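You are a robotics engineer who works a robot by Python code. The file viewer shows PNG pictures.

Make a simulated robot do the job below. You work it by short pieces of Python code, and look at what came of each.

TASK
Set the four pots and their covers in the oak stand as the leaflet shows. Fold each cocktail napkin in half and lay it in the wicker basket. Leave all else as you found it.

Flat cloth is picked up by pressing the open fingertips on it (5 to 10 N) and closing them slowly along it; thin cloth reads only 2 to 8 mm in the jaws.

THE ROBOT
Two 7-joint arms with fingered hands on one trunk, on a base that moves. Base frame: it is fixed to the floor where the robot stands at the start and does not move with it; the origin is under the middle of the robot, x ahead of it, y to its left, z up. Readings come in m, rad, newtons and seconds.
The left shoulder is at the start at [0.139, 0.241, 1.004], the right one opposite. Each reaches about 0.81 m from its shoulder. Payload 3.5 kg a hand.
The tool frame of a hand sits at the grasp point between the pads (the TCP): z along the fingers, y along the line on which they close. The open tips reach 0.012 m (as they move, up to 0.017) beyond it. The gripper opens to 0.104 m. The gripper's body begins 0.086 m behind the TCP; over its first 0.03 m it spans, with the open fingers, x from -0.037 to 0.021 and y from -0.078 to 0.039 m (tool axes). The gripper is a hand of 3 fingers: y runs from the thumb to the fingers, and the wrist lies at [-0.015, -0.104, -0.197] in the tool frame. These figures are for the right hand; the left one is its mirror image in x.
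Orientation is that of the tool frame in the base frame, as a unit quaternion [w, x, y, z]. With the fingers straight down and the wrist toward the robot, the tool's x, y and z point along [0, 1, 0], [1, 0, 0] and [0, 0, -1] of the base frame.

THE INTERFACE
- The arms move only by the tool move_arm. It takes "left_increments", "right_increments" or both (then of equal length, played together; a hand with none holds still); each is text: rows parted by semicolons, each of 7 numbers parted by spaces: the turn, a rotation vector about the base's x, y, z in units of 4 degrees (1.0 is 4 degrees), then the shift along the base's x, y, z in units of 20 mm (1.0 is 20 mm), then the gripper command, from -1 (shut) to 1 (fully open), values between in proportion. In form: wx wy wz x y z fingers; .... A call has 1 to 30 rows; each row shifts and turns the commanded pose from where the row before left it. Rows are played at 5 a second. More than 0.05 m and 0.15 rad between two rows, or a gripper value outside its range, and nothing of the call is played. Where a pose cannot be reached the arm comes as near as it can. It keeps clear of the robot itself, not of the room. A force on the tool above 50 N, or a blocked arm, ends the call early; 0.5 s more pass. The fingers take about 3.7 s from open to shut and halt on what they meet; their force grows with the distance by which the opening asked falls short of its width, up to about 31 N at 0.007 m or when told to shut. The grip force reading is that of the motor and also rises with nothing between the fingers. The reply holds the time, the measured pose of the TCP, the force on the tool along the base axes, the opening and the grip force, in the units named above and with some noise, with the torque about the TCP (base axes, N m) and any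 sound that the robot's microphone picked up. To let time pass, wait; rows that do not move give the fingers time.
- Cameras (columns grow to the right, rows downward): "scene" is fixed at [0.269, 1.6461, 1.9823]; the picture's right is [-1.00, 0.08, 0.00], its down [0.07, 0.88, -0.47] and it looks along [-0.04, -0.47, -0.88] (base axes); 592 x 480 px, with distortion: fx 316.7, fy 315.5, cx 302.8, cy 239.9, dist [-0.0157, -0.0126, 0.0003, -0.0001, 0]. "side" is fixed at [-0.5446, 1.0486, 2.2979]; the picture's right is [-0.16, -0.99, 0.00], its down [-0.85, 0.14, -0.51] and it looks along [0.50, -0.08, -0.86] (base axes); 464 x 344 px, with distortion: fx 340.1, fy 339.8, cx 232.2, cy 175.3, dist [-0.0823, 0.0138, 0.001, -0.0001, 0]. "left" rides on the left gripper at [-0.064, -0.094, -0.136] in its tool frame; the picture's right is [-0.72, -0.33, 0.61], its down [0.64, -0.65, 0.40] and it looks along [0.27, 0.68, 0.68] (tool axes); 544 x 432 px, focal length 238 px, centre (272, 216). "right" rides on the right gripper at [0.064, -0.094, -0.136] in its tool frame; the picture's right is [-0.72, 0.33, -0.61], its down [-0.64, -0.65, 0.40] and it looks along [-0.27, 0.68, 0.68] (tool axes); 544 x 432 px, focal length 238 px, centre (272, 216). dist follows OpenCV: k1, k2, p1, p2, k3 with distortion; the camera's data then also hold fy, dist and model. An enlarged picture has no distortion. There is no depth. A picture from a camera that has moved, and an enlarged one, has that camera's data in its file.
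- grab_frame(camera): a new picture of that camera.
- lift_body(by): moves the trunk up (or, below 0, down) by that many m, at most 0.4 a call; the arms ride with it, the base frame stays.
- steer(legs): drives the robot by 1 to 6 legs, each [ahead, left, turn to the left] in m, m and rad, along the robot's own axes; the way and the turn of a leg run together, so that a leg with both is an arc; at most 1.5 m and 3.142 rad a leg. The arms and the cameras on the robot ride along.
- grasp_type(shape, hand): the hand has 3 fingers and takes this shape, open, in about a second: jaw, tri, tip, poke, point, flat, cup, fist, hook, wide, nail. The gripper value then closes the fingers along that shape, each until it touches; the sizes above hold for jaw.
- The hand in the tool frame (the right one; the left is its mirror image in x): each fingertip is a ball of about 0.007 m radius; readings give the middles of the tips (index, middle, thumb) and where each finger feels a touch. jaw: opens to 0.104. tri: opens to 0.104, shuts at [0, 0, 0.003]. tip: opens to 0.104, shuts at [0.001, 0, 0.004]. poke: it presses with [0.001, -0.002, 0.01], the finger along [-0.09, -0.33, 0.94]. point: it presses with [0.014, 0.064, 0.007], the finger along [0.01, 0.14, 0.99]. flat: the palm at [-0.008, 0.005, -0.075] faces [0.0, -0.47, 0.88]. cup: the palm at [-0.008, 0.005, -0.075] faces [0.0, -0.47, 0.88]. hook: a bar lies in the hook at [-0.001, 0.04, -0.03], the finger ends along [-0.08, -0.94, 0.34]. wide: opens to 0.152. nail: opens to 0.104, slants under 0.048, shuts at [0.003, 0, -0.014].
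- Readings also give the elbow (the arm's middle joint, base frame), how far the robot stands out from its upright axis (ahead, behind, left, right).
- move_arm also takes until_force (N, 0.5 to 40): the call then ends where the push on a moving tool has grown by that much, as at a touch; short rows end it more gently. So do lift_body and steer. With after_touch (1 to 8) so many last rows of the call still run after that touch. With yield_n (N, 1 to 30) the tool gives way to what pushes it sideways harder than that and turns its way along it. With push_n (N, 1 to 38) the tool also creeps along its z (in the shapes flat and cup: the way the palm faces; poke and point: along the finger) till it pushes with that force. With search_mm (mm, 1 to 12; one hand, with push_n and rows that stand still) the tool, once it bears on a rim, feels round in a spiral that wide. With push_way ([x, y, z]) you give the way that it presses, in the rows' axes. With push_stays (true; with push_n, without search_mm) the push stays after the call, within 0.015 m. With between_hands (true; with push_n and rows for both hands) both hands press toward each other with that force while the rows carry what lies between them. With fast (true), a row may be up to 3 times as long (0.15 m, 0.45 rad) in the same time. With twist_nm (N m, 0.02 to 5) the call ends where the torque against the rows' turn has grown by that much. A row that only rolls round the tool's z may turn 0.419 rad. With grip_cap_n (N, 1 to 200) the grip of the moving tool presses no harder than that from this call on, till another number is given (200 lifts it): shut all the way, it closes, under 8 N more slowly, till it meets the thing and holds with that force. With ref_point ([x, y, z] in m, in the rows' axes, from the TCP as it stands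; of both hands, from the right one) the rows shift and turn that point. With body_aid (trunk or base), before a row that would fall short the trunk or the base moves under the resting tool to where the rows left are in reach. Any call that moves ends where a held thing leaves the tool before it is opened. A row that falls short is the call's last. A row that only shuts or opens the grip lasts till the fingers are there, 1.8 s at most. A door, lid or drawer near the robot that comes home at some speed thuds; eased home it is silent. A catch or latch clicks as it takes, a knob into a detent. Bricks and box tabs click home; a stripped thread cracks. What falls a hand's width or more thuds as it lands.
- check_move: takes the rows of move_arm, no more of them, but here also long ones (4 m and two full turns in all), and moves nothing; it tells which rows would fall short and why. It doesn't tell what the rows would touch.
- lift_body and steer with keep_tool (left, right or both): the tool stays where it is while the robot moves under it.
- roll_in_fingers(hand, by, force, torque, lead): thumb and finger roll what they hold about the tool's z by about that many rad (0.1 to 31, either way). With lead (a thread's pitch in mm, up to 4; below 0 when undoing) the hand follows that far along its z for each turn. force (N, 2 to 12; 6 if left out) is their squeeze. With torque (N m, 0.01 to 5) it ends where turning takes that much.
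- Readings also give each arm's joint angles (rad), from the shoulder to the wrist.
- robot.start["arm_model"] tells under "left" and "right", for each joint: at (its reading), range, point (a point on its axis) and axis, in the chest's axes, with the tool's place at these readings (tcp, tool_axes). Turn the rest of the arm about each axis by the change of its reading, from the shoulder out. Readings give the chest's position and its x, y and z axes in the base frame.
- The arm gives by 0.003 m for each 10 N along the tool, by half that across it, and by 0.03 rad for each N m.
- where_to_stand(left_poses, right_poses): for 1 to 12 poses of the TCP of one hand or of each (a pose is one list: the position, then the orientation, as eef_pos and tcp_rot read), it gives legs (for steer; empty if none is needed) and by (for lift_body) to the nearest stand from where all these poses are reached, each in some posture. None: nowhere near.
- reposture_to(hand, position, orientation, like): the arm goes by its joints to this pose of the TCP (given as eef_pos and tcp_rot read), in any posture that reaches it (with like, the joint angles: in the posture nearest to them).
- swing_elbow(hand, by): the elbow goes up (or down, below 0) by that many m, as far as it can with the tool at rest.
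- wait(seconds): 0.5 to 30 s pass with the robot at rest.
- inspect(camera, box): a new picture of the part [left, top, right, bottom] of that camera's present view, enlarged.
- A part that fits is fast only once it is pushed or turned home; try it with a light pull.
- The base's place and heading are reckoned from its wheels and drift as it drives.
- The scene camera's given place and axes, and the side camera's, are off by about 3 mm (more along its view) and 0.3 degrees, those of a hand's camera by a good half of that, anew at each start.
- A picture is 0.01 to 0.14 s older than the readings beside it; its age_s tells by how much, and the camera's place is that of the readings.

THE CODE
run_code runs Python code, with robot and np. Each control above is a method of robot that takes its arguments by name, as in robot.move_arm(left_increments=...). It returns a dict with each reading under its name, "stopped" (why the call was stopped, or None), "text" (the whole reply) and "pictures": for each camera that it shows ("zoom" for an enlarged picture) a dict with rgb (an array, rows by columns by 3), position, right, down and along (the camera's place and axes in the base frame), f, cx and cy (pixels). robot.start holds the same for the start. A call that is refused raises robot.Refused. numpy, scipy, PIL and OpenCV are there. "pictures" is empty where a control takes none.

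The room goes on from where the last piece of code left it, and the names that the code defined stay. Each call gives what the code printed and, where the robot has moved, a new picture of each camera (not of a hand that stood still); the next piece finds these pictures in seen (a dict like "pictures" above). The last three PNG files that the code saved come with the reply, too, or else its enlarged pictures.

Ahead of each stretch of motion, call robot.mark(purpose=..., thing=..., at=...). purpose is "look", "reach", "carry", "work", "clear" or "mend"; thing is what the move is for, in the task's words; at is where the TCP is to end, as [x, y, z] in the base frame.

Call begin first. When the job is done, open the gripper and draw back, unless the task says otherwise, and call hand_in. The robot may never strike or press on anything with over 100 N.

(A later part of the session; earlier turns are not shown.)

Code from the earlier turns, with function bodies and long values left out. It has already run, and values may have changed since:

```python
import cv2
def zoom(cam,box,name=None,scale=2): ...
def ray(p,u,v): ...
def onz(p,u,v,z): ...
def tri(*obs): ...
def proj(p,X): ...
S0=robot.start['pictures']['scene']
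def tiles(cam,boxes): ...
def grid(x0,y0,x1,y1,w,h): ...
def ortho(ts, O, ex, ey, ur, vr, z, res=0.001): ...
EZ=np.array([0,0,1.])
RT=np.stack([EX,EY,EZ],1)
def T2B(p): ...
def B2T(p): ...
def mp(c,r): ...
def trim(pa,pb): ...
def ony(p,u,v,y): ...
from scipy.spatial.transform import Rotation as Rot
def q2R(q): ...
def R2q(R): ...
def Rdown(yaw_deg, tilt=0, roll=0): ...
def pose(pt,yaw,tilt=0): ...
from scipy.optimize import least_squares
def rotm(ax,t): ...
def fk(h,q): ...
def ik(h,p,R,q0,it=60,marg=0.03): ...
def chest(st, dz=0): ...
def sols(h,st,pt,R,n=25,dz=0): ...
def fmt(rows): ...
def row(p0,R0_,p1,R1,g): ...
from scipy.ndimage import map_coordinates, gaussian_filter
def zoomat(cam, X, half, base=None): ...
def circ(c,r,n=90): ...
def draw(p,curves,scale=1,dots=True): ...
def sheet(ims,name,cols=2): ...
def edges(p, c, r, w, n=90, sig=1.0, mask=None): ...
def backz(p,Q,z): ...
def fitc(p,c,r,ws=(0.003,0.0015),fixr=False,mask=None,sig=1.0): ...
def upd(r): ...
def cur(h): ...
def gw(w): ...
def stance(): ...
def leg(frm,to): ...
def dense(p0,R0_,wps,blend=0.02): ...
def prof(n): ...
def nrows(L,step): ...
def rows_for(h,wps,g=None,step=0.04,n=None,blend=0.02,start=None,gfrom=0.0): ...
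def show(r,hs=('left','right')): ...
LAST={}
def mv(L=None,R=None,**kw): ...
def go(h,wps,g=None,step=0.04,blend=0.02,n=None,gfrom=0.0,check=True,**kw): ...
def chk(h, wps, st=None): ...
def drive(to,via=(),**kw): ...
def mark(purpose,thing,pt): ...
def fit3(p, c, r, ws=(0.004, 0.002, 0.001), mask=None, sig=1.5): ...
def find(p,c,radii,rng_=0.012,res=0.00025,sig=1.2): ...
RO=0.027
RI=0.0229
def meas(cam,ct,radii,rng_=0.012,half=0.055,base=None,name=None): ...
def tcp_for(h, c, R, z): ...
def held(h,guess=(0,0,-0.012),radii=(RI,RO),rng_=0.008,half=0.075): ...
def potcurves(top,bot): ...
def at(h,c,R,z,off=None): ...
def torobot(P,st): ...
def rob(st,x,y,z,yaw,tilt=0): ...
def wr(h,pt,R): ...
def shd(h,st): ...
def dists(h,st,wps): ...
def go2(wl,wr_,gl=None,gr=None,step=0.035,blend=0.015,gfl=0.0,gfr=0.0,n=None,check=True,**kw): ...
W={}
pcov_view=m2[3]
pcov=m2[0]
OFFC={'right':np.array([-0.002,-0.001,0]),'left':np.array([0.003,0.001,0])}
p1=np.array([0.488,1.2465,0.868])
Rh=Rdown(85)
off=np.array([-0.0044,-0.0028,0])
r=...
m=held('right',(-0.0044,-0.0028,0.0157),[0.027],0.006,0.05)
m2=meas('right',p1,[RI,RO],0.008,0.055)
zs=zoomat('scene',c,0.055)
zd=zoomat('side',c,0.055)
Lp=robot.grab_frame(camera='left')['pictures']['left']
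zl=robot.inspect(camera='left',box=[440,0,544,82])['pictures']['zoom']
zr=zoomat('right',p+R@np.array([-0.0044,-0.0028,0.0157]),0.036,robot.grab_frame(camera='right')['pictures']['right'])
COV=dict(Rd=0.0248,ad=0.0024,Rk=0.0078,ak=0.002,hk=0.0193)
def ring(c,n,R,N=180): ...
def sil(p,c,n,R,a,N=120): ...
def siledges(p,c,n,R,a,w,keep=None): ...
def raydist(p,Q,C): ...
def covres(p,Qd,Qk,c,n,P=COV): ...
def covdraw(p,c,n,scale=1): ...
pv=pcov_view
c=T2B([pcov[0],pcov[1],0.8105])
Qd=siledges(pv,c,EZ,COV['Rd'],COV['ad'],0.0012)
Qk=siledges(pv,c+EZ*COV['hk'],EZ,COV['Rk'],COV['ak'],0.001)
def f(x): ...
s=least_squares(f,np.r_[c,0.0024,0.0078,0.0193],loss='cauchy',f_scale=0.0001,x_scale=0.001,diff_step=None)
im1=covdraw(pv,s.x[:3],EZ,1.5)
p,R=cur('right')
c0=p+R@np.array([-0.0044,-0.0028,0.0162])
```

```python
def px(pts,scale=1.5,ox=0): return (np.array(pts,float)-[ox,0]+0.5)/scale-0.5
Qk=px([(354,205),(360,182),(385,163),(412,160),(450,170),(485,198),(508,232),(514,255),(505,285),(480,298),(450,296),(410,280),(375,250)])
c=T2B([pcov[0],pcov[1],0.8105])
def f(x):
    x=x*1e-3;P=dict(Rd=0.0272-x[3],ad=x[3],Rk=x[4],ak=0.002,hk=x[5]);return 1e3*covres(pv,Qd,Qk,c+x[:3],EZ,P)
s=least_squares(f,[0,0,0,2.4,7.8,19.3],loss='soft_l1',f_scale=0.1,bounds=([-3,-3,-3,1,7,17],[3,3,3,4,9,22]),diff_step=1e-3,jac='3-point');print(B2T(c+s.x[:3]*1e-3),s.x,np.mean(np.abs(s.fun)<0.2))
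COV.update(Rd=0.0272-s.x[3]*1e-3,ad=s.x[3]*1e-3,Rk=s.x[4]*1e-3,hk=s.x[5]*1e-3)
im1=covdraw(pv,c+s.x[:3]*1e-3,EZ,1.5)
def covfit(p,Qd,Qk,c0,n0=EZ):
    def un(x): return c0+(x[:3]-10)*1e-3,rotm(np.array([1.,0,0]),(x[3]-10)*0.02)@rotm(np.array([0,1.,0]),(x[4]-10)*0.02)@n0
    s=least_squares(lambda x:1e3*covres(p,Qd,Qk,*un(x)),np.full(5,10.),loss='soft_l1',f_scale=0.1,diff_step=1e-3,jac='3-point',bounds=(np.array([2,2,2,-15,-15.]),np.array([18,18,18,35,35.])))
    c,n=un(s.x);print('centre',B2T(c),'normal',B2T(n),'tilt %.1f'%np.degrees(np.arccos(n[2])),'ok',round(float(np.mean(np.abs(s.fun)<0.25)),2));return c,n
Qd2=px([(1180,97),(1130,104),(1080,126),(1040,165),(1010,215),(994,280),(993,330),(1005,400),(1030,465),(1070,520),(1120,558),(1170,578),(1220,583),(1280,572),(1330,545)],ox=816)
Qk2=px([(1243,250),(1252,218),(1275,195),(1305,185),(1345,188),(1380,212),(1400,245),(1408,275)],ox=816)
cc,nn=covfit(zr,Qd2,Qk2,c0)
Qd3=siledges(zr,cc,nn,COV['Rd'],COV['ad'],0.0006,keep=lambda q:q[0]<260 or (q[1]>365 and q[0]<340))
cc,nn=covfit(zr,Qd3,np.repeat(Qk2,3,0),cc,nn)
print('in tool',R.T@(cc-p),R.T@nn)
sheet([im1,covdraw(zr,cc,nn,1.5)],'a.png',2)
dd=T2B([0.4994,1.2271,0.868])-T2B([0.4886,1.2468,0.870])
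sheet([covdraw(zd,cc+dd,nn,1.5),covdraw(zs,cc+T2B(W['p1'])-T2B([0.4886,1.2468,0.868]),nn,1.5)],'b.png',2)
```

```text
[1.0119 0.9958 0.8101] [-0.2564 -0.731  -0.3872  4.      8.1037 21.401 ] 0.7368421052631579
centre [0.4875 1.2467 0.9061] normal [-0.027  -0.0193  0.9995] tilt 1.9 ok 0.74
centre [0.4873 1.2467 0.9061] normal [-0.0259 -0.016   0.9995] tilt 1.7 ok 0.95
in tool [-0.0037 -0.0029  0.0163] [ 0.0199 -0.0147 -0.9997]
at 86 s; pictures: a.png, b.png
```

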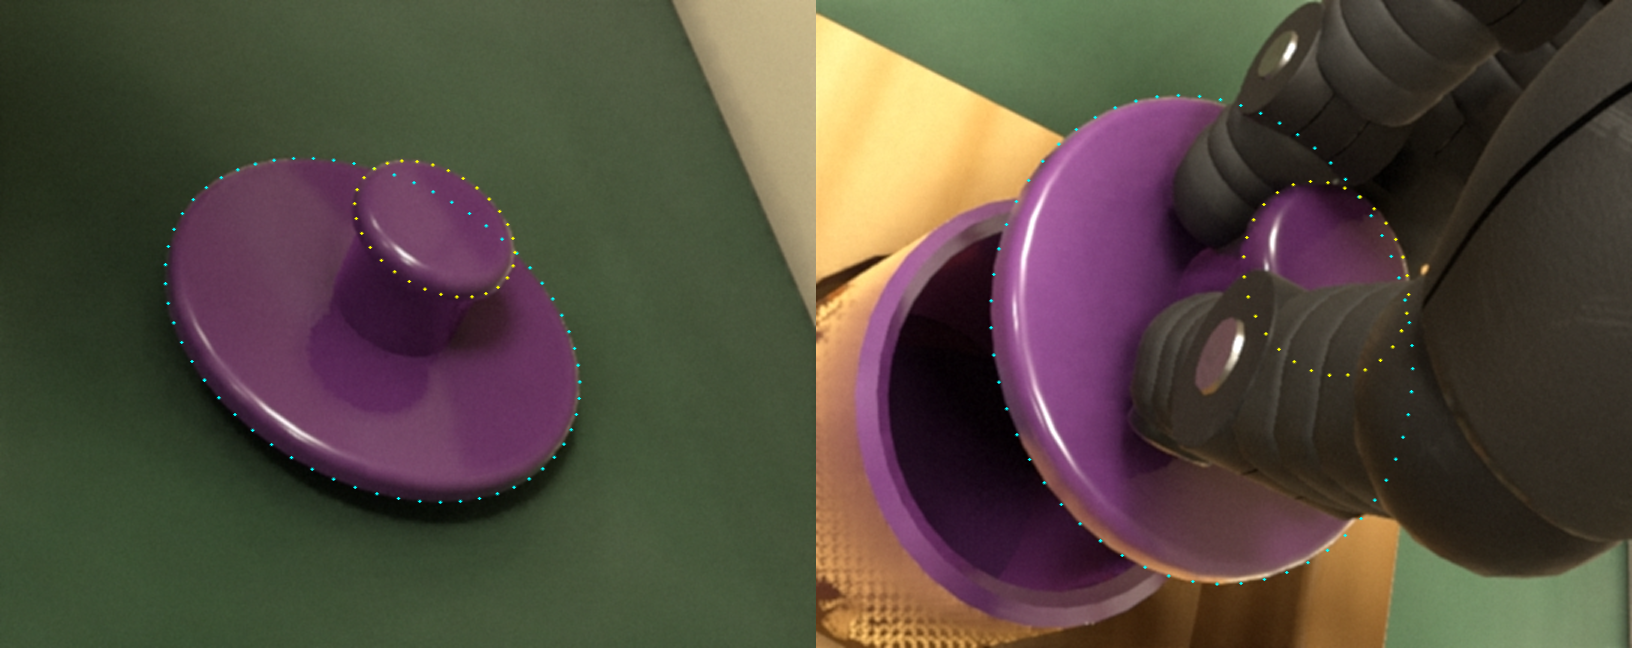

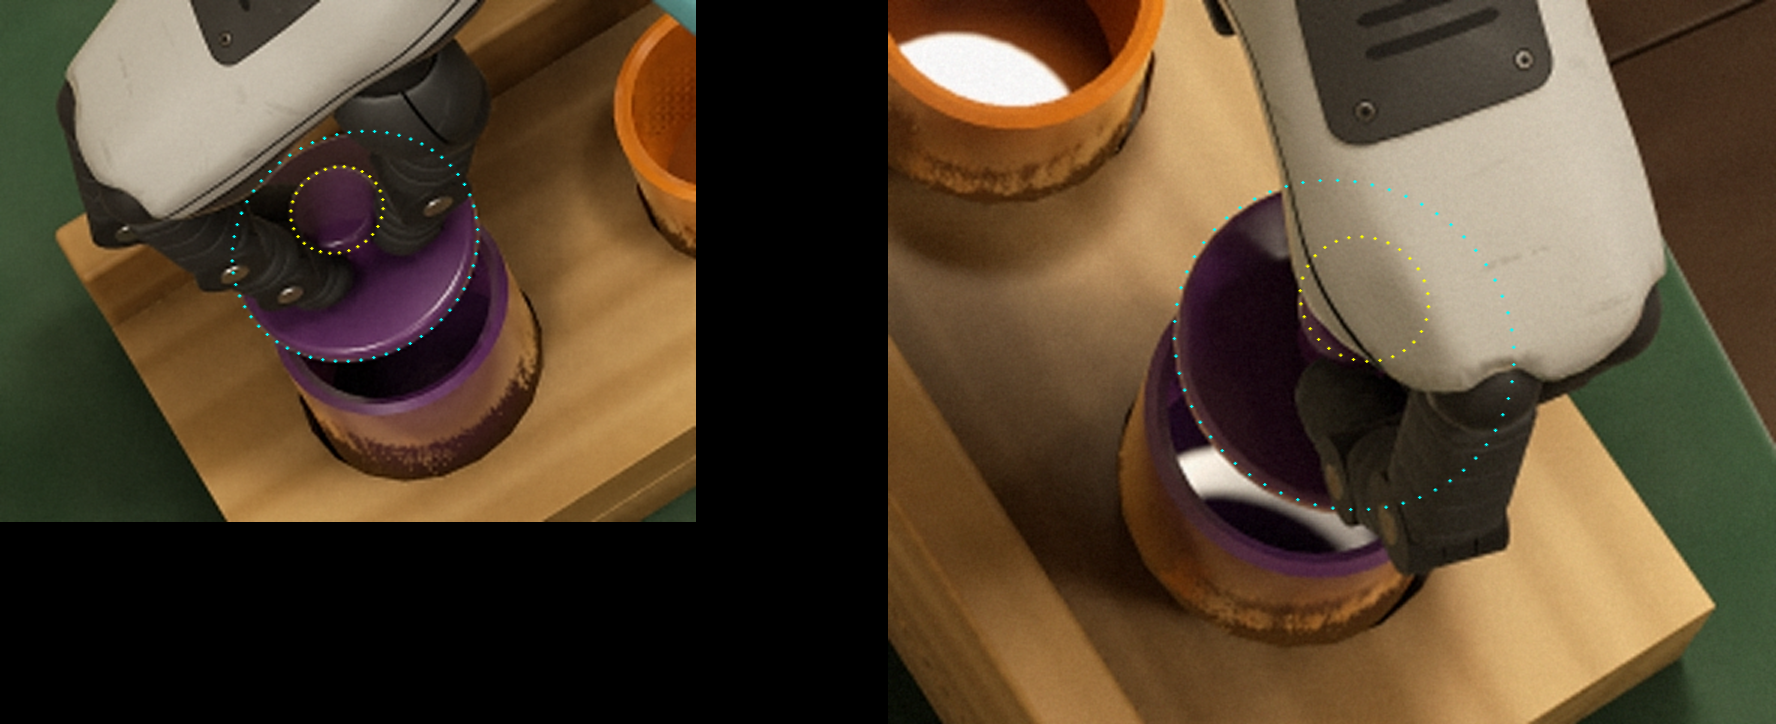

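```python
p,R=cur('right');d=T2B([0.0009,0.0,0])
r=go('right',[(p+d+[0,0,-0.01],R),(p+d+[0,0,-0.043],R)],step=0.005,blend=0.003,until_force=4)
p,R=cur('right')
zr=zoomat('right',p+R@np.array([-0.0044,-0.0028,0.02]),0.04,LAST['right'])
c=T2B([0.499,1.229,0.875]);zs=zoomat('scene',c,0.05);zd=zoomat('side',c,0.05);zl=robot.inspect(camera='left',box=[450,0,544,74])['pictures']['zoom']
sheet([zs['rgb'],zd['rgb'],zl['rgb'],zr['rgb']],'a.png',2)
```

```text
t=89.0 stopped: stopped in row 11 (right hand): the force on the tool changed by as much as was asked; the commanded pose now lies on the row's line, as far along as the tool got
  right T [0.4841 1.25   0.8866] yaw 85.0 z [ 0.003  0.005 -1.   ] F [0.0, 0.1, -0.1] w 0.0031 g 10.1 elb [0.66 0.92 1.07] q [ 2.17  0.41 -1.63  1.73  1.3  -1.16  0.93]
  > right_touch: [[0.0026, 0.0049, 0.0039], [-0.0089, 0.0045, 0.004], [-0.0008, -0.0088, 0.0014]]
  > right joints allow a turn about the tool's z of: [2.094, -1.92]
  > stopped in row 11 (right hand): the force on the tool changed by as much as was asked; the commanded pose now lies on the row's line, as far along as the tool got
Traceback (most recent call last):
  File "code44", line 5, in <module>
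    zr=zoomat('right',p+R@np.array([-0.0044,-0.0028,0.02]),0.04,LAST['right'])
                                                                ~~~~^^^^^^^^^
KeyError: 'right'
at 89 s; pictures: scene, right, side
```

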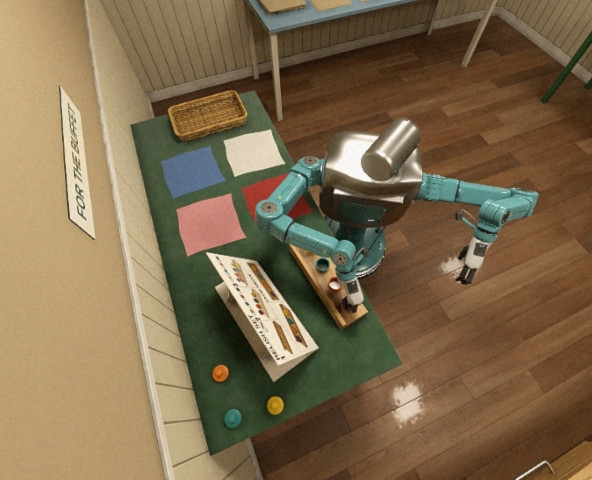

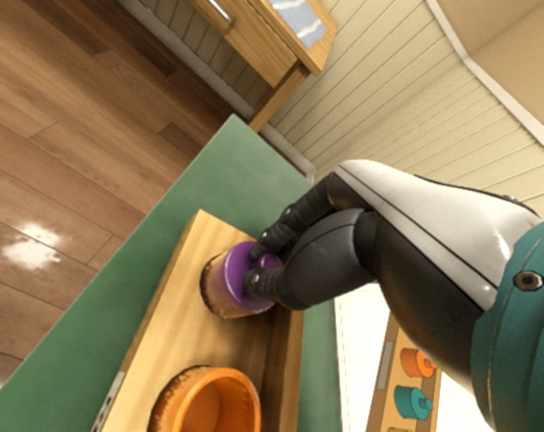

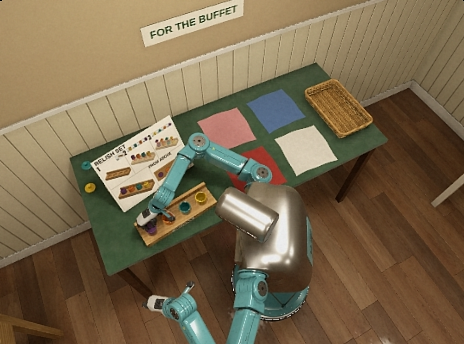

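```python
def gf(cam): return robot.grab_frame(camera=cam)['pictures'][cam]
p,R=cur('right')
zr=zoomat('right',p+R@np.array([-0.0044,-0.0028,0.02]),0.04,gf('right'))
c=T2B([0.499,1.229,0.875]);zs=zoomat('scene',c,0.05);zd=zoomat('side',c,0.05);zl=robot.inspect(camera='left',box=[450,0,544,74])['pictures']['zoom']
sheet([zs['rgb'],zd['rgb'],zl['rgb'],zr['rgb']],'a.png',2)
```

```text
at 89 s; pictures: a.png
```

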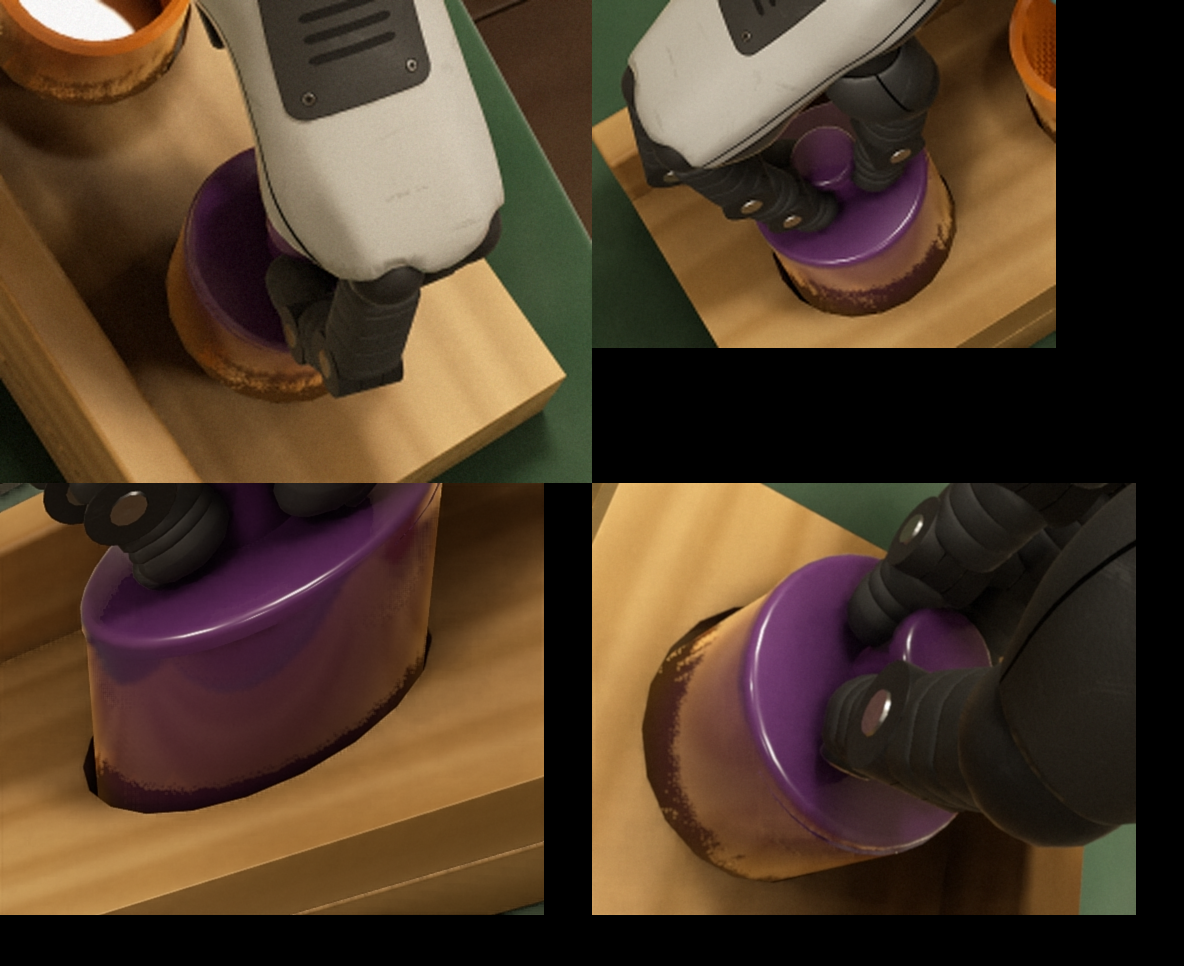

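```python
W['ocov']=meas('scene',[1.005,1.264,0.811],[0.027],0.012,0.06,S0)[0]
W['ycov']=meas('scene',[0.867,1.431,0.811],[0.027],0.012,0.06,S0)[0]
W['tcov']=meas('scene',[1.007,1.412,0.811],[0.027],0.012,0.06,S0)[0]
W['p4']=meas('scene',[0.535,0.963,0.868],[RI,RO],0.012,0.06,S0)[0]
LF=np.array([[0.660,1.317,0.805],[0.7495,0.905,0.805],[0.8997,0.938,1.066],[0.807,1.349,1.066]])
LFP=np.array([LF[0]*(1-s)*(1-t)+LF[1]*s*(1-t)+LF[2]*s*t+LF[3]*(1-s)*t for s in np.linspace(0,1,43) for t in np.linspace(0,1,31)])
def dleaf(P): return float(np.linalg.norm(LFP-np.array(P),axis=1).min())
def arc(frm,to,n=25):
    a_,l_,th=leg(frm,to);out=[];h=np.radians(frm[2])
    for s in np.linspace(0,1,n):
        t=th*s;V=np.eye(2)*s if abs(th)<1e-6 else np.array([[np.sin(t),-(1-np.cos(t))],[1-np.cos(t),np.sin(t)]])/th
        d=rotm(EZ,h)[:2,:2]@V@[a_,l_];out.append((frm[0]+d[0],frm[1]+d[1],frm[2]+np.degrees(t)))
    return out
Bt=(0.158,0.731,57.3);Ct=(0.16,1.575,-60)
for nm,pt in [('right',(0.50,-0.33,0.98)),('right2',(0.45,-0.33,0.98)),('left',(0.51,0.33,0.98)),('left2',(0.43,0.45,0.98)),('left3',(0.40,0.50,0.98))]:
    print(nm,min(dleaf(rob(s,*pt,0)[0]) for s in arc(Bt,Ct)),rob(Ct,*pt,0)[0])
def route(c,tgt,yaw):
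    return [([0.75,1.47,0.93],Rdown(-78)),([min(c[0],0.97),1.47,0.88],Rdown(yaw)),([c[0],c[1],0.853],Rdown(yaw)),([c[0],c[1],0.827],Rdown(yaw)),([min(c[0],0.97),1.47,0.88],Rdown(yaw)),([0.75,1.47,0.93],Rdown(-78)),([0.62,1.37,0.945],Rdown(-112)),([tgt[0],tgt[1],0.945],Rdown(-90)),([tgt[0],tgt[1],0.887],Rdown(-90)),([0.62,1.37,0.945],Rdown(-112))]
for st in [Ct,(0.15,1.59,-60),(0.175,1.56,-60)]:
    w=[rob(st,0.37,0.46,0.99,-5)]+route(W['ycov'],W['p4'],-55)+route(W['ocov'],W['p2'],-56)
    print(st,dists('left',st,w));print('  ',chk('left',w,st))
```

```text
scene at z: [1.0047 1.2653 0.811 ] r 0.027 0.98 | free: [1.005  1.2649 0.8092] 0.97
scene at z: [0.8667 1.4315 0.811 ] r 0.0269 1.0 | free: [0.8669 1.4314 0.8079] 1.0
scene at z: [1.0069 1.413  0.811 ] r 0.0269 0.82 | free: [1.0081 1.4127 0.8049] 0.8
scene at z: [0.5215 0.9572 0.868 ] r 0.023 0.46 | free: [0.5226 0.9593 0.8725] 0.36
right 0.11301355416825946 [0.1242 0.977  0.98  ]
right2 0.14344154991952782 [0.0992 1.0203 0.98  ]
left 0.05651347214059177 [0.7008 1.2983 0.98  ]
left2 0.08856304217526599 [0.7647 1.4276 0.98  ]
left3 0.14080874071905713 [0.793  1.4786 0.98  ]
(0.16, 1.575, -60) [0.331, 0.33, 0.389, 0.388, 0.386, 0.389, 0.33, 0.296, 0.542, 0.53, 0.296, 0.33, 0.492, 0.566, 0.565, 0.492, 0.33, 0.296, 0.369, 0.351, 0.296]
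   every row is in reach
(0.15, 1.59, -60) [0.331, 0.339, 0.399, 0.4, 0.398, 0.399, 0.339, 0.31, 0.558, 0.546, 0.31, 0.339, 0.503, 0.581, 0.58, 0.503, 0.339, 0.31, 0.385, 0.368, 0.31]
   every row is in reach
(0.175, 1.56, -60) [0.331, 0.316, 0.374, 0.371, 0.369, 0.374, 0.316, 0.279, 0.525, 0.512, 0.279, 0.316, 0.477, 0.547, 0.545, 0.477, 0.316, 0.279, 0.352, 0.333, 0.279]
   every row is in reach
at 89 s; pictures: scene, side, 263_zoom.png, 264_zoom.png, 265_zoom.png
```

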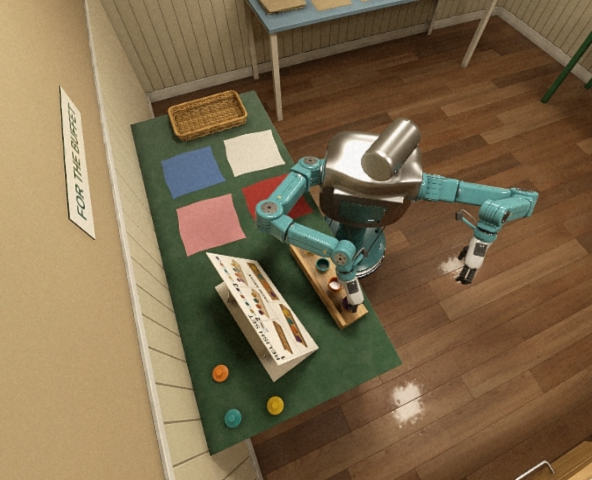

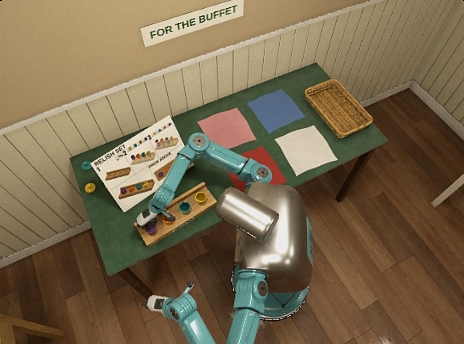

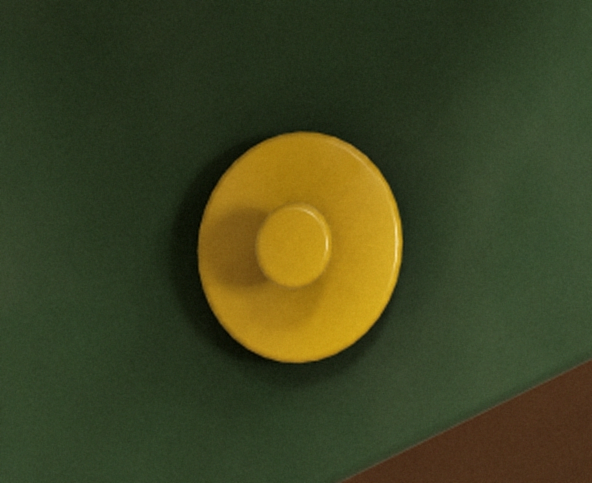

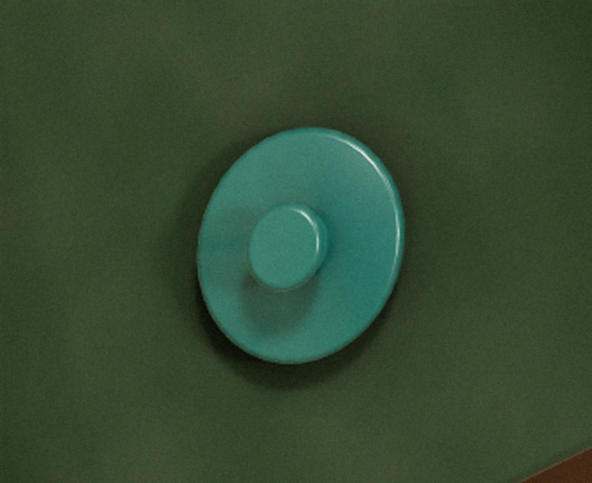

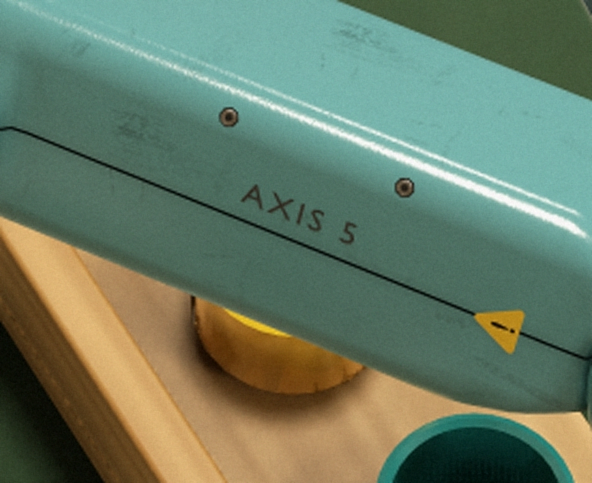

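```python
W['p4']=W['h4']+[0,0,0.038]
p,R=cur('right');s=stance()
er=rob(s,0.42,-0.30,0.99,15);el=rob(s,0.36,0.51,0.99,-5)
mark('clear','purple cover',er[0])
r=mv(R=[[0,0,0,0,0,0,gw(0.034)]])
r=go2([(T2B(el[0]),el[1])],[(p+[0,0,0.075],R),(T2B(er[0]),er[1])],gl=gw(0.042),gr=gw(0.05),gfr=0.25,blend=0.012)
mark('reach','yellow cover',W['ycov']+[-0.012,0.017,0.016])
r=drive((0.146,1.578,-60))
```

```text
t=90.4 stopped: None
  right T [0.4841 1.25   0.8864] yaw 85.0 z [ 0.005  0.003 -1.   ] F [-0.1, -0.5, -0.3] w 0.0354 g 0.0 elb [0.66 0.92 1.07] q [ 2.17  0.41 -1.63  1.73  1.3  -1.16  0.93]
  > right joints allow a turn about the tool's z of: [2.094, -1.92]
t=93.8 stopped: None
  left T [-0.0875  1.3276  0.9895] yaw 52.3 z [ 0.     0.004 -1.   ] F [0.6, 0.5, 0.0] w 0.0418 g 0.0 elb [-0.25  1.13  0.95] q [-0.22  1.27  1.57  1.99  1.66 -1.92  0.07]
  right T [0.626  0.9385 0.9897] yaw 72.5 z [-0.006  0.002 -1.   ] F [0.0, -0.2, -0.8] w 0.0476 g 0.0 elb [0.7  0.61 1.04] q [ 2.47  1.47 -1.33  2.35  1.79 -1.57  0.68]
  > left joints allow a turn about the tool's z of: [0.873, -0.873]
  > right joints allow a turn about the tool's z of: [1.396, -2.967]
t=99.1 stopped: None
  left T [0.7686 1.5094 0.9897] yaw -67.0 z [ 0.002  0.    -1.   ] F [0.6, -0.5, 0.2] w 0.0418 g 0.1 elb [0.67 1.75 0.95] q [-0.23  1.27  1.57  1.99  1.67 -1.92  0.07]
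  right T [0.0808 1.078  0.9896] yaw -46.8 z [ 0.003  0.005 -1.   ] F [0.4, -0.3, -0.8] w 0.0476 g 0.1 elb [-0.24  1.17  1.04] q [ 2.47  1.47 -1.33  2.35  1.79 -1.57  0.68]
  > cut short: leg 1
stance [  0.1487   1.5893 -62.0454] [-0.3714, 1.5524, -0.751] [-0.2825, 1.4689, 1.0103] [0.49, 0.24, 0.6, 0.6]
at 99 s; pictures: scene, right, left, side
```

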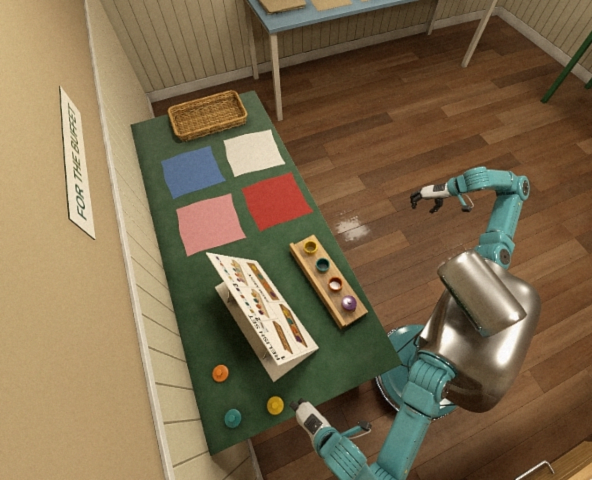

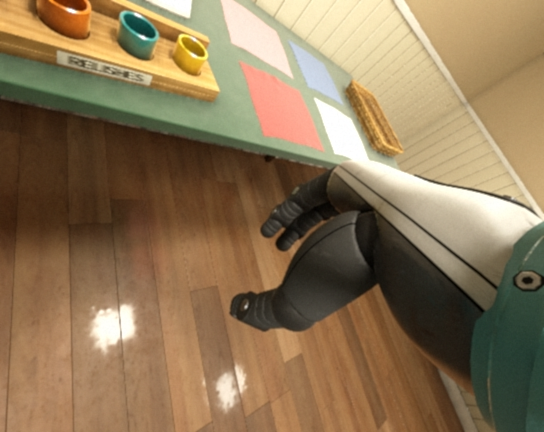

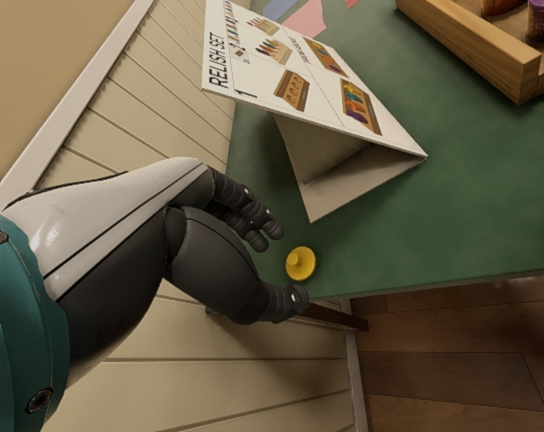

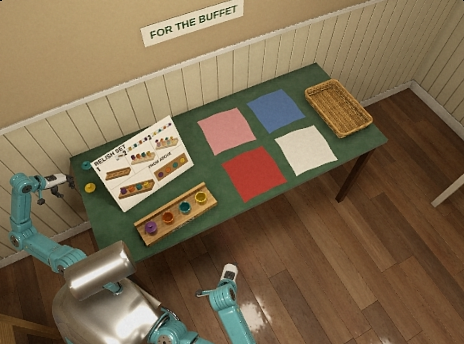

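```python
print(r['text'][-600:])
m=meas('left',W['ycov']+[-0.012,0.017,0],[0.027],0.03,0.07);print(m[0]-W['ycov']);ims=[m[2]];ycov=m[0]
for n in('p3','p4'):
    m=meas('right',W[n]+[-0.012,0.017,0],[RI,RO],0.035,0.08);print(m[0]-W[n]);ims.append(m[2])
sheet(ims,'a.png',3)
zc=zoom('scene',[345,300,475,430],'b.png')
```

```text
3, -0.8]
right_ft_torque: [-0.01, -0.01, 0.01]
right_gripper_width: 0.0476
right_grasp_force: 0.1
right_shape: jaw
right_fingertips: [[0.0059, 0.0324, 0.0041], [-0.0098, 0.0313, 0.0039], [-0.0007, -0.0334, 0.0031]]
right_joint angles: [2.468, 1.47, -1.328, 2.347, 1.789, -1.573, 0.681]
right_elbow: [-0.604, 1.0329, 1.04]
trunk travel left (down, up): [-0.104, 0.65]
robot x, y, heading: [-0.3714, 1.5524, -0.751]
stands out: [0.49, 0.24, 0.6, 0.6]
chest position: [-0.2825, 1.4689, 1.0103]
chest axes: [[0.6866, -0.6457, -0.3341], [0.6851, 0.7284, 0.0002], [0.2432, -0.229, 0.9425]]
cut short: leg 1
left at z: [0.8581 1.4358 0.811 ] r 0.0269 0.78 | free: [0.8586 1.4354 0.8101] 0.73
[-0.0086  0.0043  0.    ]
right at z: [0.4957 1.0765 0.868 ] r 0.0227 0.92 | free: [0.4994 1.0756 0.8658] 0.86
[-0.0272  0.0238  0.    ]
right at z: [0.5054 0.9874 0.868 ] r 0.0226 0.91 | free: [0.5114 0.9847 0.8646] 0.82
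[-0.0292  0.025   0.    ]
at 99 s; pictures: a.png, b.png
```

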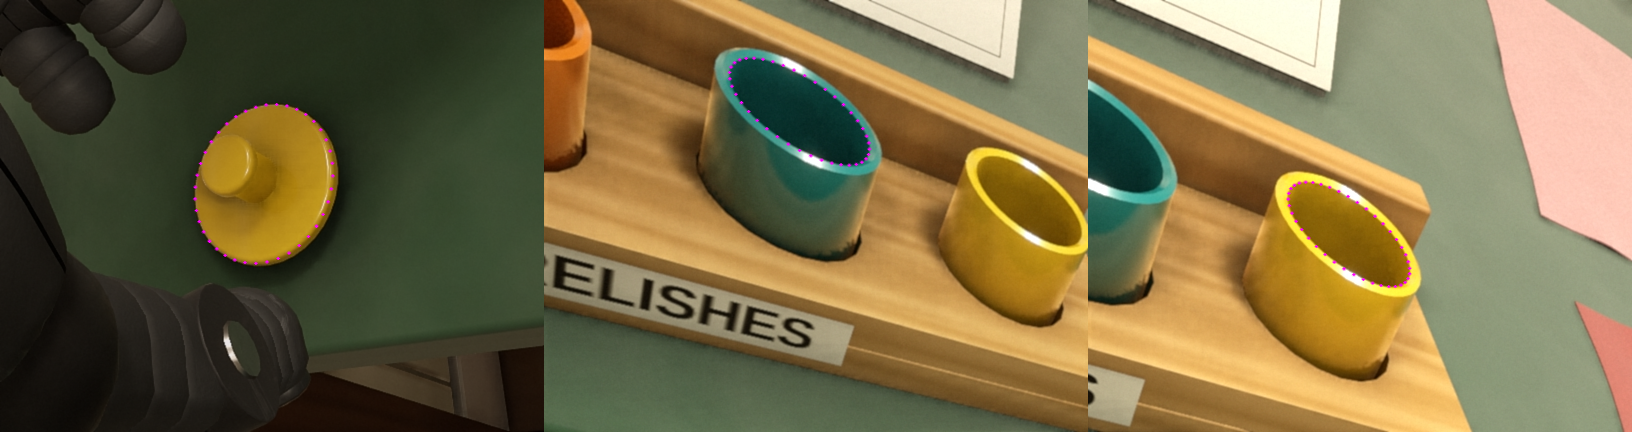

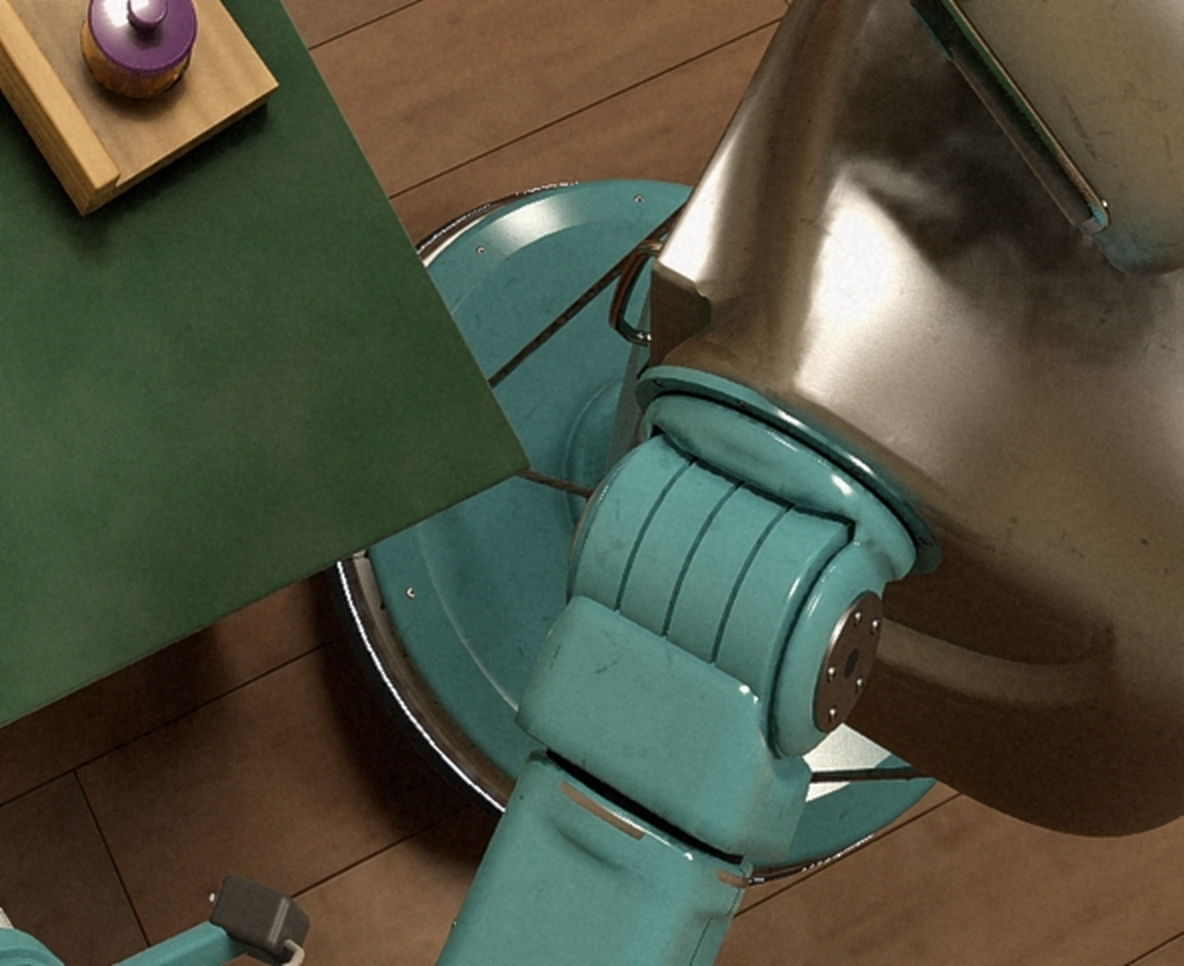

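```python
def rigid(A_,B_):
    A_=np.array(A_)[:,:2];B_=np.array(B_)[:,:2];a0=A_.mean(0);b0=B_.mean(0);H=(A_-a0).T@(B_-b0)
    th=np.arctan2(H[0,1]-H[1,0],H[0,0]+H[1,1]);M=rotm(EZ,th)[:2,:2]
    print('rot %.2f'%np.degrees(th),'res',np.round((A_-a0)@M.T+b0-B_,4).tolist())
    return (lambda p:np.r_[M@(np.array(p)[:2]-a0)+b0,np.array(p)[2:]]),np.degrees(th)
w2o,dth=rigid([W['ycov'],W['p3'],W['p4']],[[0.8584,1.4355],[0.4994,1.0756],[0.5114,0.9847]])
Rg=Rdown(-62)
mark('reach','yellow cover',[ycov[0],ycov[1],0.827])
OFFC['left']=np.array([0.003,0.0,0])
r=go('left',[(at('left',ycov,Rg,0.89,OFFC['left']),Rg),(at('left',ycov,Rg,0.853,OFFC['left']),Rg)],step=0.03,blend=0.012)
m=meas('left',ycov,[0.027],0.01,0.05);sheet([m[2]],'a.png',1)
```

```text
rot -2.44 res [[0.0018, 0.0026], [0.0011, -0.0013], [-0.0029, -0.0012]]
t=101.3 stopped: None
  left T [0.8559 1.435  0.8529] yaw -62.0 z [ 0.002  0.    -1.   ] F [1.0, -0.4, 0.5] w 0.0418 g 0.0 elb [0.67 1.75 0.95] q [-0.4   1.26  1.12  1.84  1.44 -1.32 -0.01]
  > left joints allow a turn about the tool's z of: [2.618, -3.491]
left at z: [0.8578 1.4363 0.811 ] r 0.0276 0.83 | free: [0.8556 1.4374 0.8147] 0.78
at 101 s; pictures: scene, left, side, a.png
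```

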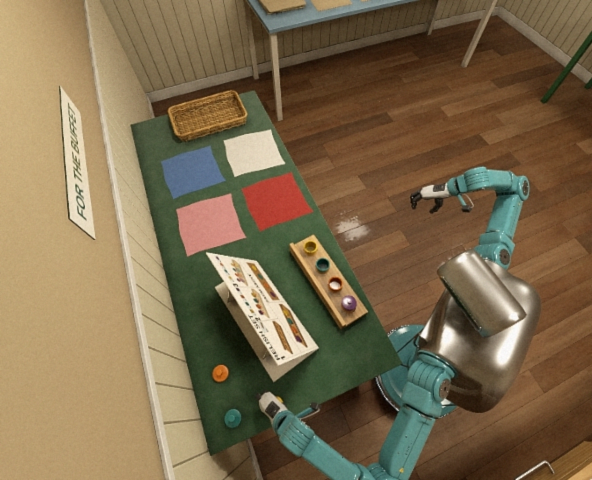

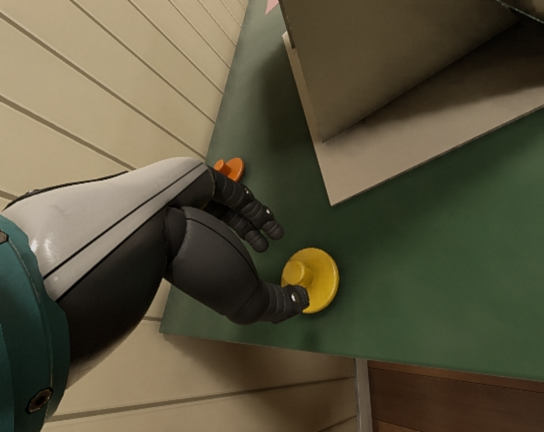

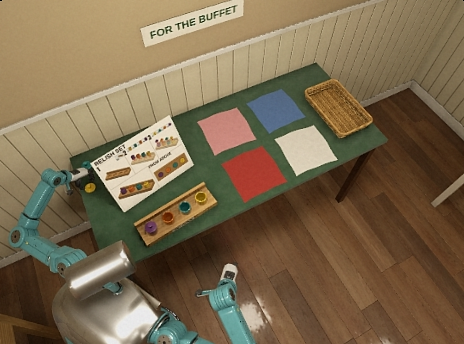

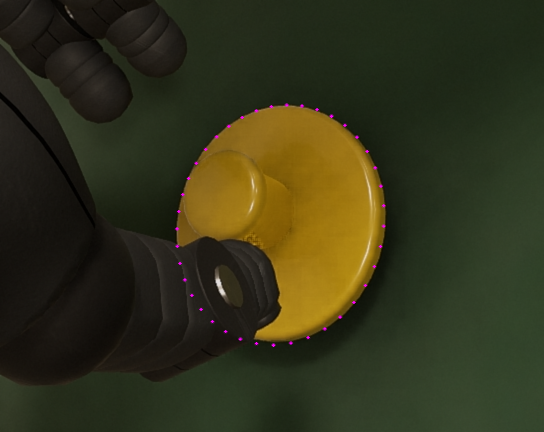

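```python
pc=m[0];p,R=cur('left')
rows=rows_for('left',[(at('left',pc,R,0.827,OFFC['left']),R)],step=0.012)+[[0,0,0,0,0,0,-1]]*2
r=mv(L=rows,grip_cap_n=10);print(r['left_fingertips'])
m=meas('left',[pc[0],pc[1],0.811],[0.027],0.008,0.05);p,R=cur('left');print(R.T@(T2B(m[0])-p))
LFO=np.array([w2o(x) for x in LFP])
def armclear(h,wps,swivels=(-25,-10,5,20),start=None,blend=0.015):
    p0,R0_=start or cur(h);ss,X=dense(p0,R0_,wps,blend);S=shd(h,stance());out={}
    for sw in swivels:
        best=(9,None,None)
        for x in X[::15]:
            R=Rot.from_quat(x[3:]).as_matrix();pt=B2T(x[:3]);Wr=wr(h,pt,R);d=Wr-S;L=min(np.linalg.norm(d),0.582);d/=np.linalg.norm(d)
            a_=(0.303**2-0.28**2+L*L)/(2*L);b=np.sqrt(max(0,0.303**2-a_**2));o=np.cross(EZ,d)*(1 if h=='left' else -1);o/=np.linalg.norm(o);up=np.cross(d,np.cross(EZ,d));up/=np.linalg.norm(up)
            E=S+a_*d+b*(np.cos(np.radians(sw))*o+np.sin(np.radians(sw))*up);Rt=RT.T@R;sx=1 if h=='right' else -1
            parts=[('elbow',E,0.06),('wrist',Wr,0.05),('cam',pt+Rt@[0.064*sx,-0.094,-0.136],0.022),('knuckle',pt+Rt@[0,0.03,-0.07],0.03),('tcp',pt,0.03)]+[('fore',E+(Wr-E)*t,0.045) for t in(0.25,0.5,0.75)]+[('upper',S+(E-S)*0.7,0.05),('hand',(pt+Wr)/2,0.045)]
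            for n,P,rad in parts:
                c=np.linalg.norm(LFO-P,axis=1).min()-rad
                if c<best[0]:best=(round(float(c),3),n,pt.round(2).tolist())
        out[sw]=best
    return out
p4=w2o(W['p4']);print(p4);Rh=Rdown(-85)
way=[(p+[0,0,0.035],R),(T2B([0.74,1.47,0.935]),Rdown(-80)),(T2B([0.60,1.36,0.95]),Rdown(-105)),(T2B([0.51,1.2,0.95]),Rdown(-90)),(at('left',p4,Rh,0.95,OFFC['left']),Rh),(at('left',p4,Rh,0.922,OFFC['left']),Rh)]
print(armclear('left',way));print(dists('left',stance(),[(B2T(a_),b) for a_,b in way]))
```

```text
t=104.7 stopped: None
  left T [0.8552 1.435  0.8269] yaw -62.0 z [ 0.002  0.    -1.   ] F [-0.2, 0.1, 0.5] w 0.0071 g 8.4 elb [0.67 1.75 0.94] q [-0.42  1.23  1.07  1.86  1.41 -1.25 -0.01]
  > left_touch: [[-0.0023, 0.0044, 0.0018], [0.0089, 0.0049, 0.0031], [0.0017, -0.0097, 0.0007]]
  > left joints allow a turn about the tool's z of: [2.793, -3.491]
[[-0.0058, 0.006, 0.0033], [0.0112, 0.0098, 0.0037], [0.0006, -0.0148, 0.0028]]
left at z: [0.8608 1.4365 0.811 ] r 0.0279 0.57 | free: [0.8578 1.4378 0.8148] 0.42
[0.0057 0.0013 0.0159]
[0.5085 0.9835 0.868 ]
{-25: (0.034, 'elbow', [0.51, 1.11, 0.95]), -10: (0.05, 'knuckle', [0.71, 1.45, 0.94]), 5: (0.05, 'knuckle', [0.71, 1.45, 0.94]), 20: (0.05, 'knuckle', [0.71, 1.45, 0.94])}
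[0.4, 0.336, 0.287, 0.326, 0.519, 0.512]
at 105 s; pictures: scene, left, side, 289_zoom.png
```

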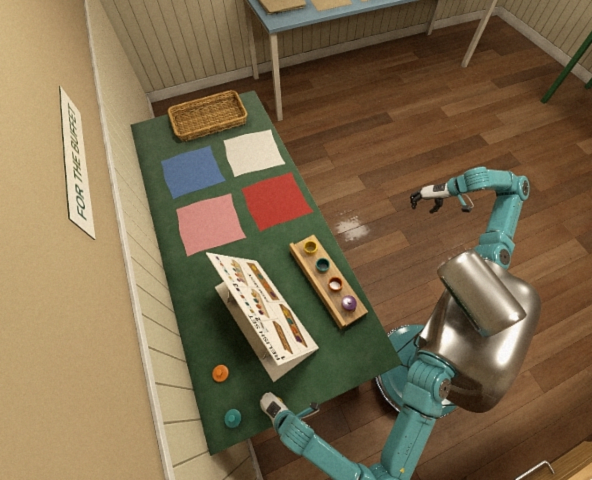

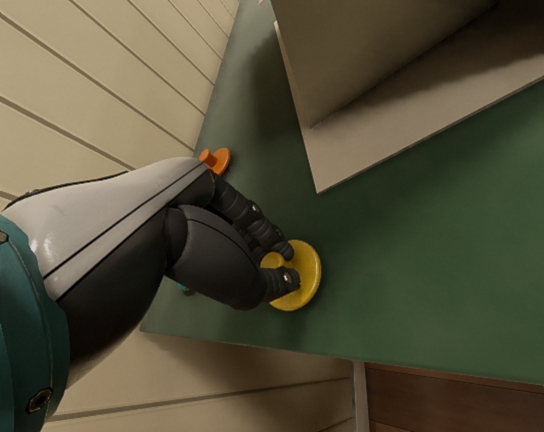

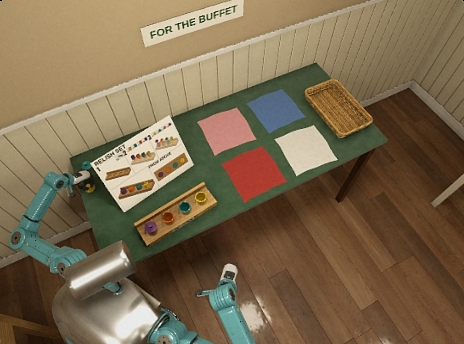

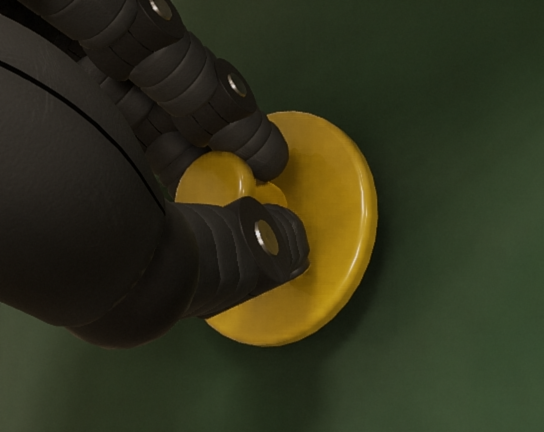

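```python
off=np.array([0.005,0.0005,0])
def carryway(tg,Rh,off): return [(T2B([0.74,1.47,0.935]),Rdown(-80)),(T2B([0.60,1.36,0.95]),Rdown(-105))]+([(T2B([0.505,1.2,0.95]),Rdown(-90))] if tg[1]<1.12 else [])+[(at('left',tg,Rh,0.95,off),Rh),(at('left',tg,Rh,0.922,off),Rh)]
mark('carry','yellow cover',[p4[0],p4[1],0.887])
r=go('left',[(p+[0,0,0.035],R)]+carryway(p4,Rh,off),step=0.035,blend=0.012)
def heldcover(h,guess):
    p,R=cur(h);c0=p+R@np.array(guess);z=zoomat(h,c0,0.036,gf(h))
    cf=find(z,c0,[0.0275],0.004);c,n=cf,EZ
    for w in(0.0015,0.0008,0.0006):
        Qd=siledges(z,c,n,COV['Rd'],COV['ad'],w);Qk=siledges(z,c+n*COV['hk'],n,COV['Rk'],COV['ak'],w*1.3)
        img=cv2.cvtColor(np.ascontiguousarray(z['rgb']),cv2.COLOR_RGB2HSV)[...,1].astype(float)
        def vis(Q,cen):
            cq=proj(z,cen)[0];Qi=Q+(cq-Q)/np.linalg.norm(cq-Q,axis=1)[:,None]*7
            return Q[map_coordinates(img,[Qi[:,1],Qi[:,0]],order=1)>85]
        Qd=vis(Qd,c);Qk=vis(Qk,c+n*COV['hk'])
        c,n=covfit(z,Qd,Qk,c,n)
    print('  in tool',R.T@(c-p))
    im=covdraw(z,c,n,1.3)
    return B2T(c),B2T(n),im
hc=heldcover('left',(0.005,0.0005,0.016));m2=meas('left',p4,[RI,RO],0.01,0.055);sheet([hc[2],m2[2]],'a.png',2)
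print('offset',m2[0]-(hc[0]-hc[1]*0.01),m2[1]-(hc[0]-hc[1]*0.01))
```

```text
NOT RUN: left hand would fall short: row 20, 21, 22, 23 (row 20: joint 2 at its end (1 is at the shoulder); short by 0.007 m and 0.0 rad; another posture of the arm reaches the last pose; with body_aid the robot looks for a place from which the rows are in reach)
left fingertips at the last pose, as now bent (base frame): [[0.157, 1.085, 0.918], [0.174, 1.088, 0.918], [0.154, 1.107, 0.919]]
centre [0.8587 1.4375 0.812 ] normal [-0.0668  0.0169  0.9976] tilt 4.0 ok 0.7
centre [0.8586 1.4375 0.8121] normal [-0.0644  0.0177  0.9978] tilt 3.8 ok 0.68
centre [0.8586 1.4375 0.8121] normal [-0.0653  0.0168  0.9977] tilt 3.9 ok 0.7
  in tool [ 0.0042 -0.0006  0.0148]
Traceback (most recent call last):
  File "code51", line 20, in <module>
    hc=heldcover('left',(0.005,0.0005,0.016));m2=meas('left',p4,[RI,RO],0.01,0.055);sheet([hc[2],m2[2]],'a.png',2)
                                                 ~~~~^^^^^^^^^^^^^^^^^^^^^^^^^^^^^^
  File "code17", line 7, in meas
    z=zoomat(cam,T2B(ct),half,base)
  File "code10", line 9, in zoomat
    return robot.inspect(camera=cam,box=b)['pictures']['zoom']
           ~~~~~~~~~~~~~^^^^^^^^^^^^^^^^^^
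Refused: 568 is not a number from 0 to 544
at 105 s; pictures: scene, side, 293_zoom.png
```

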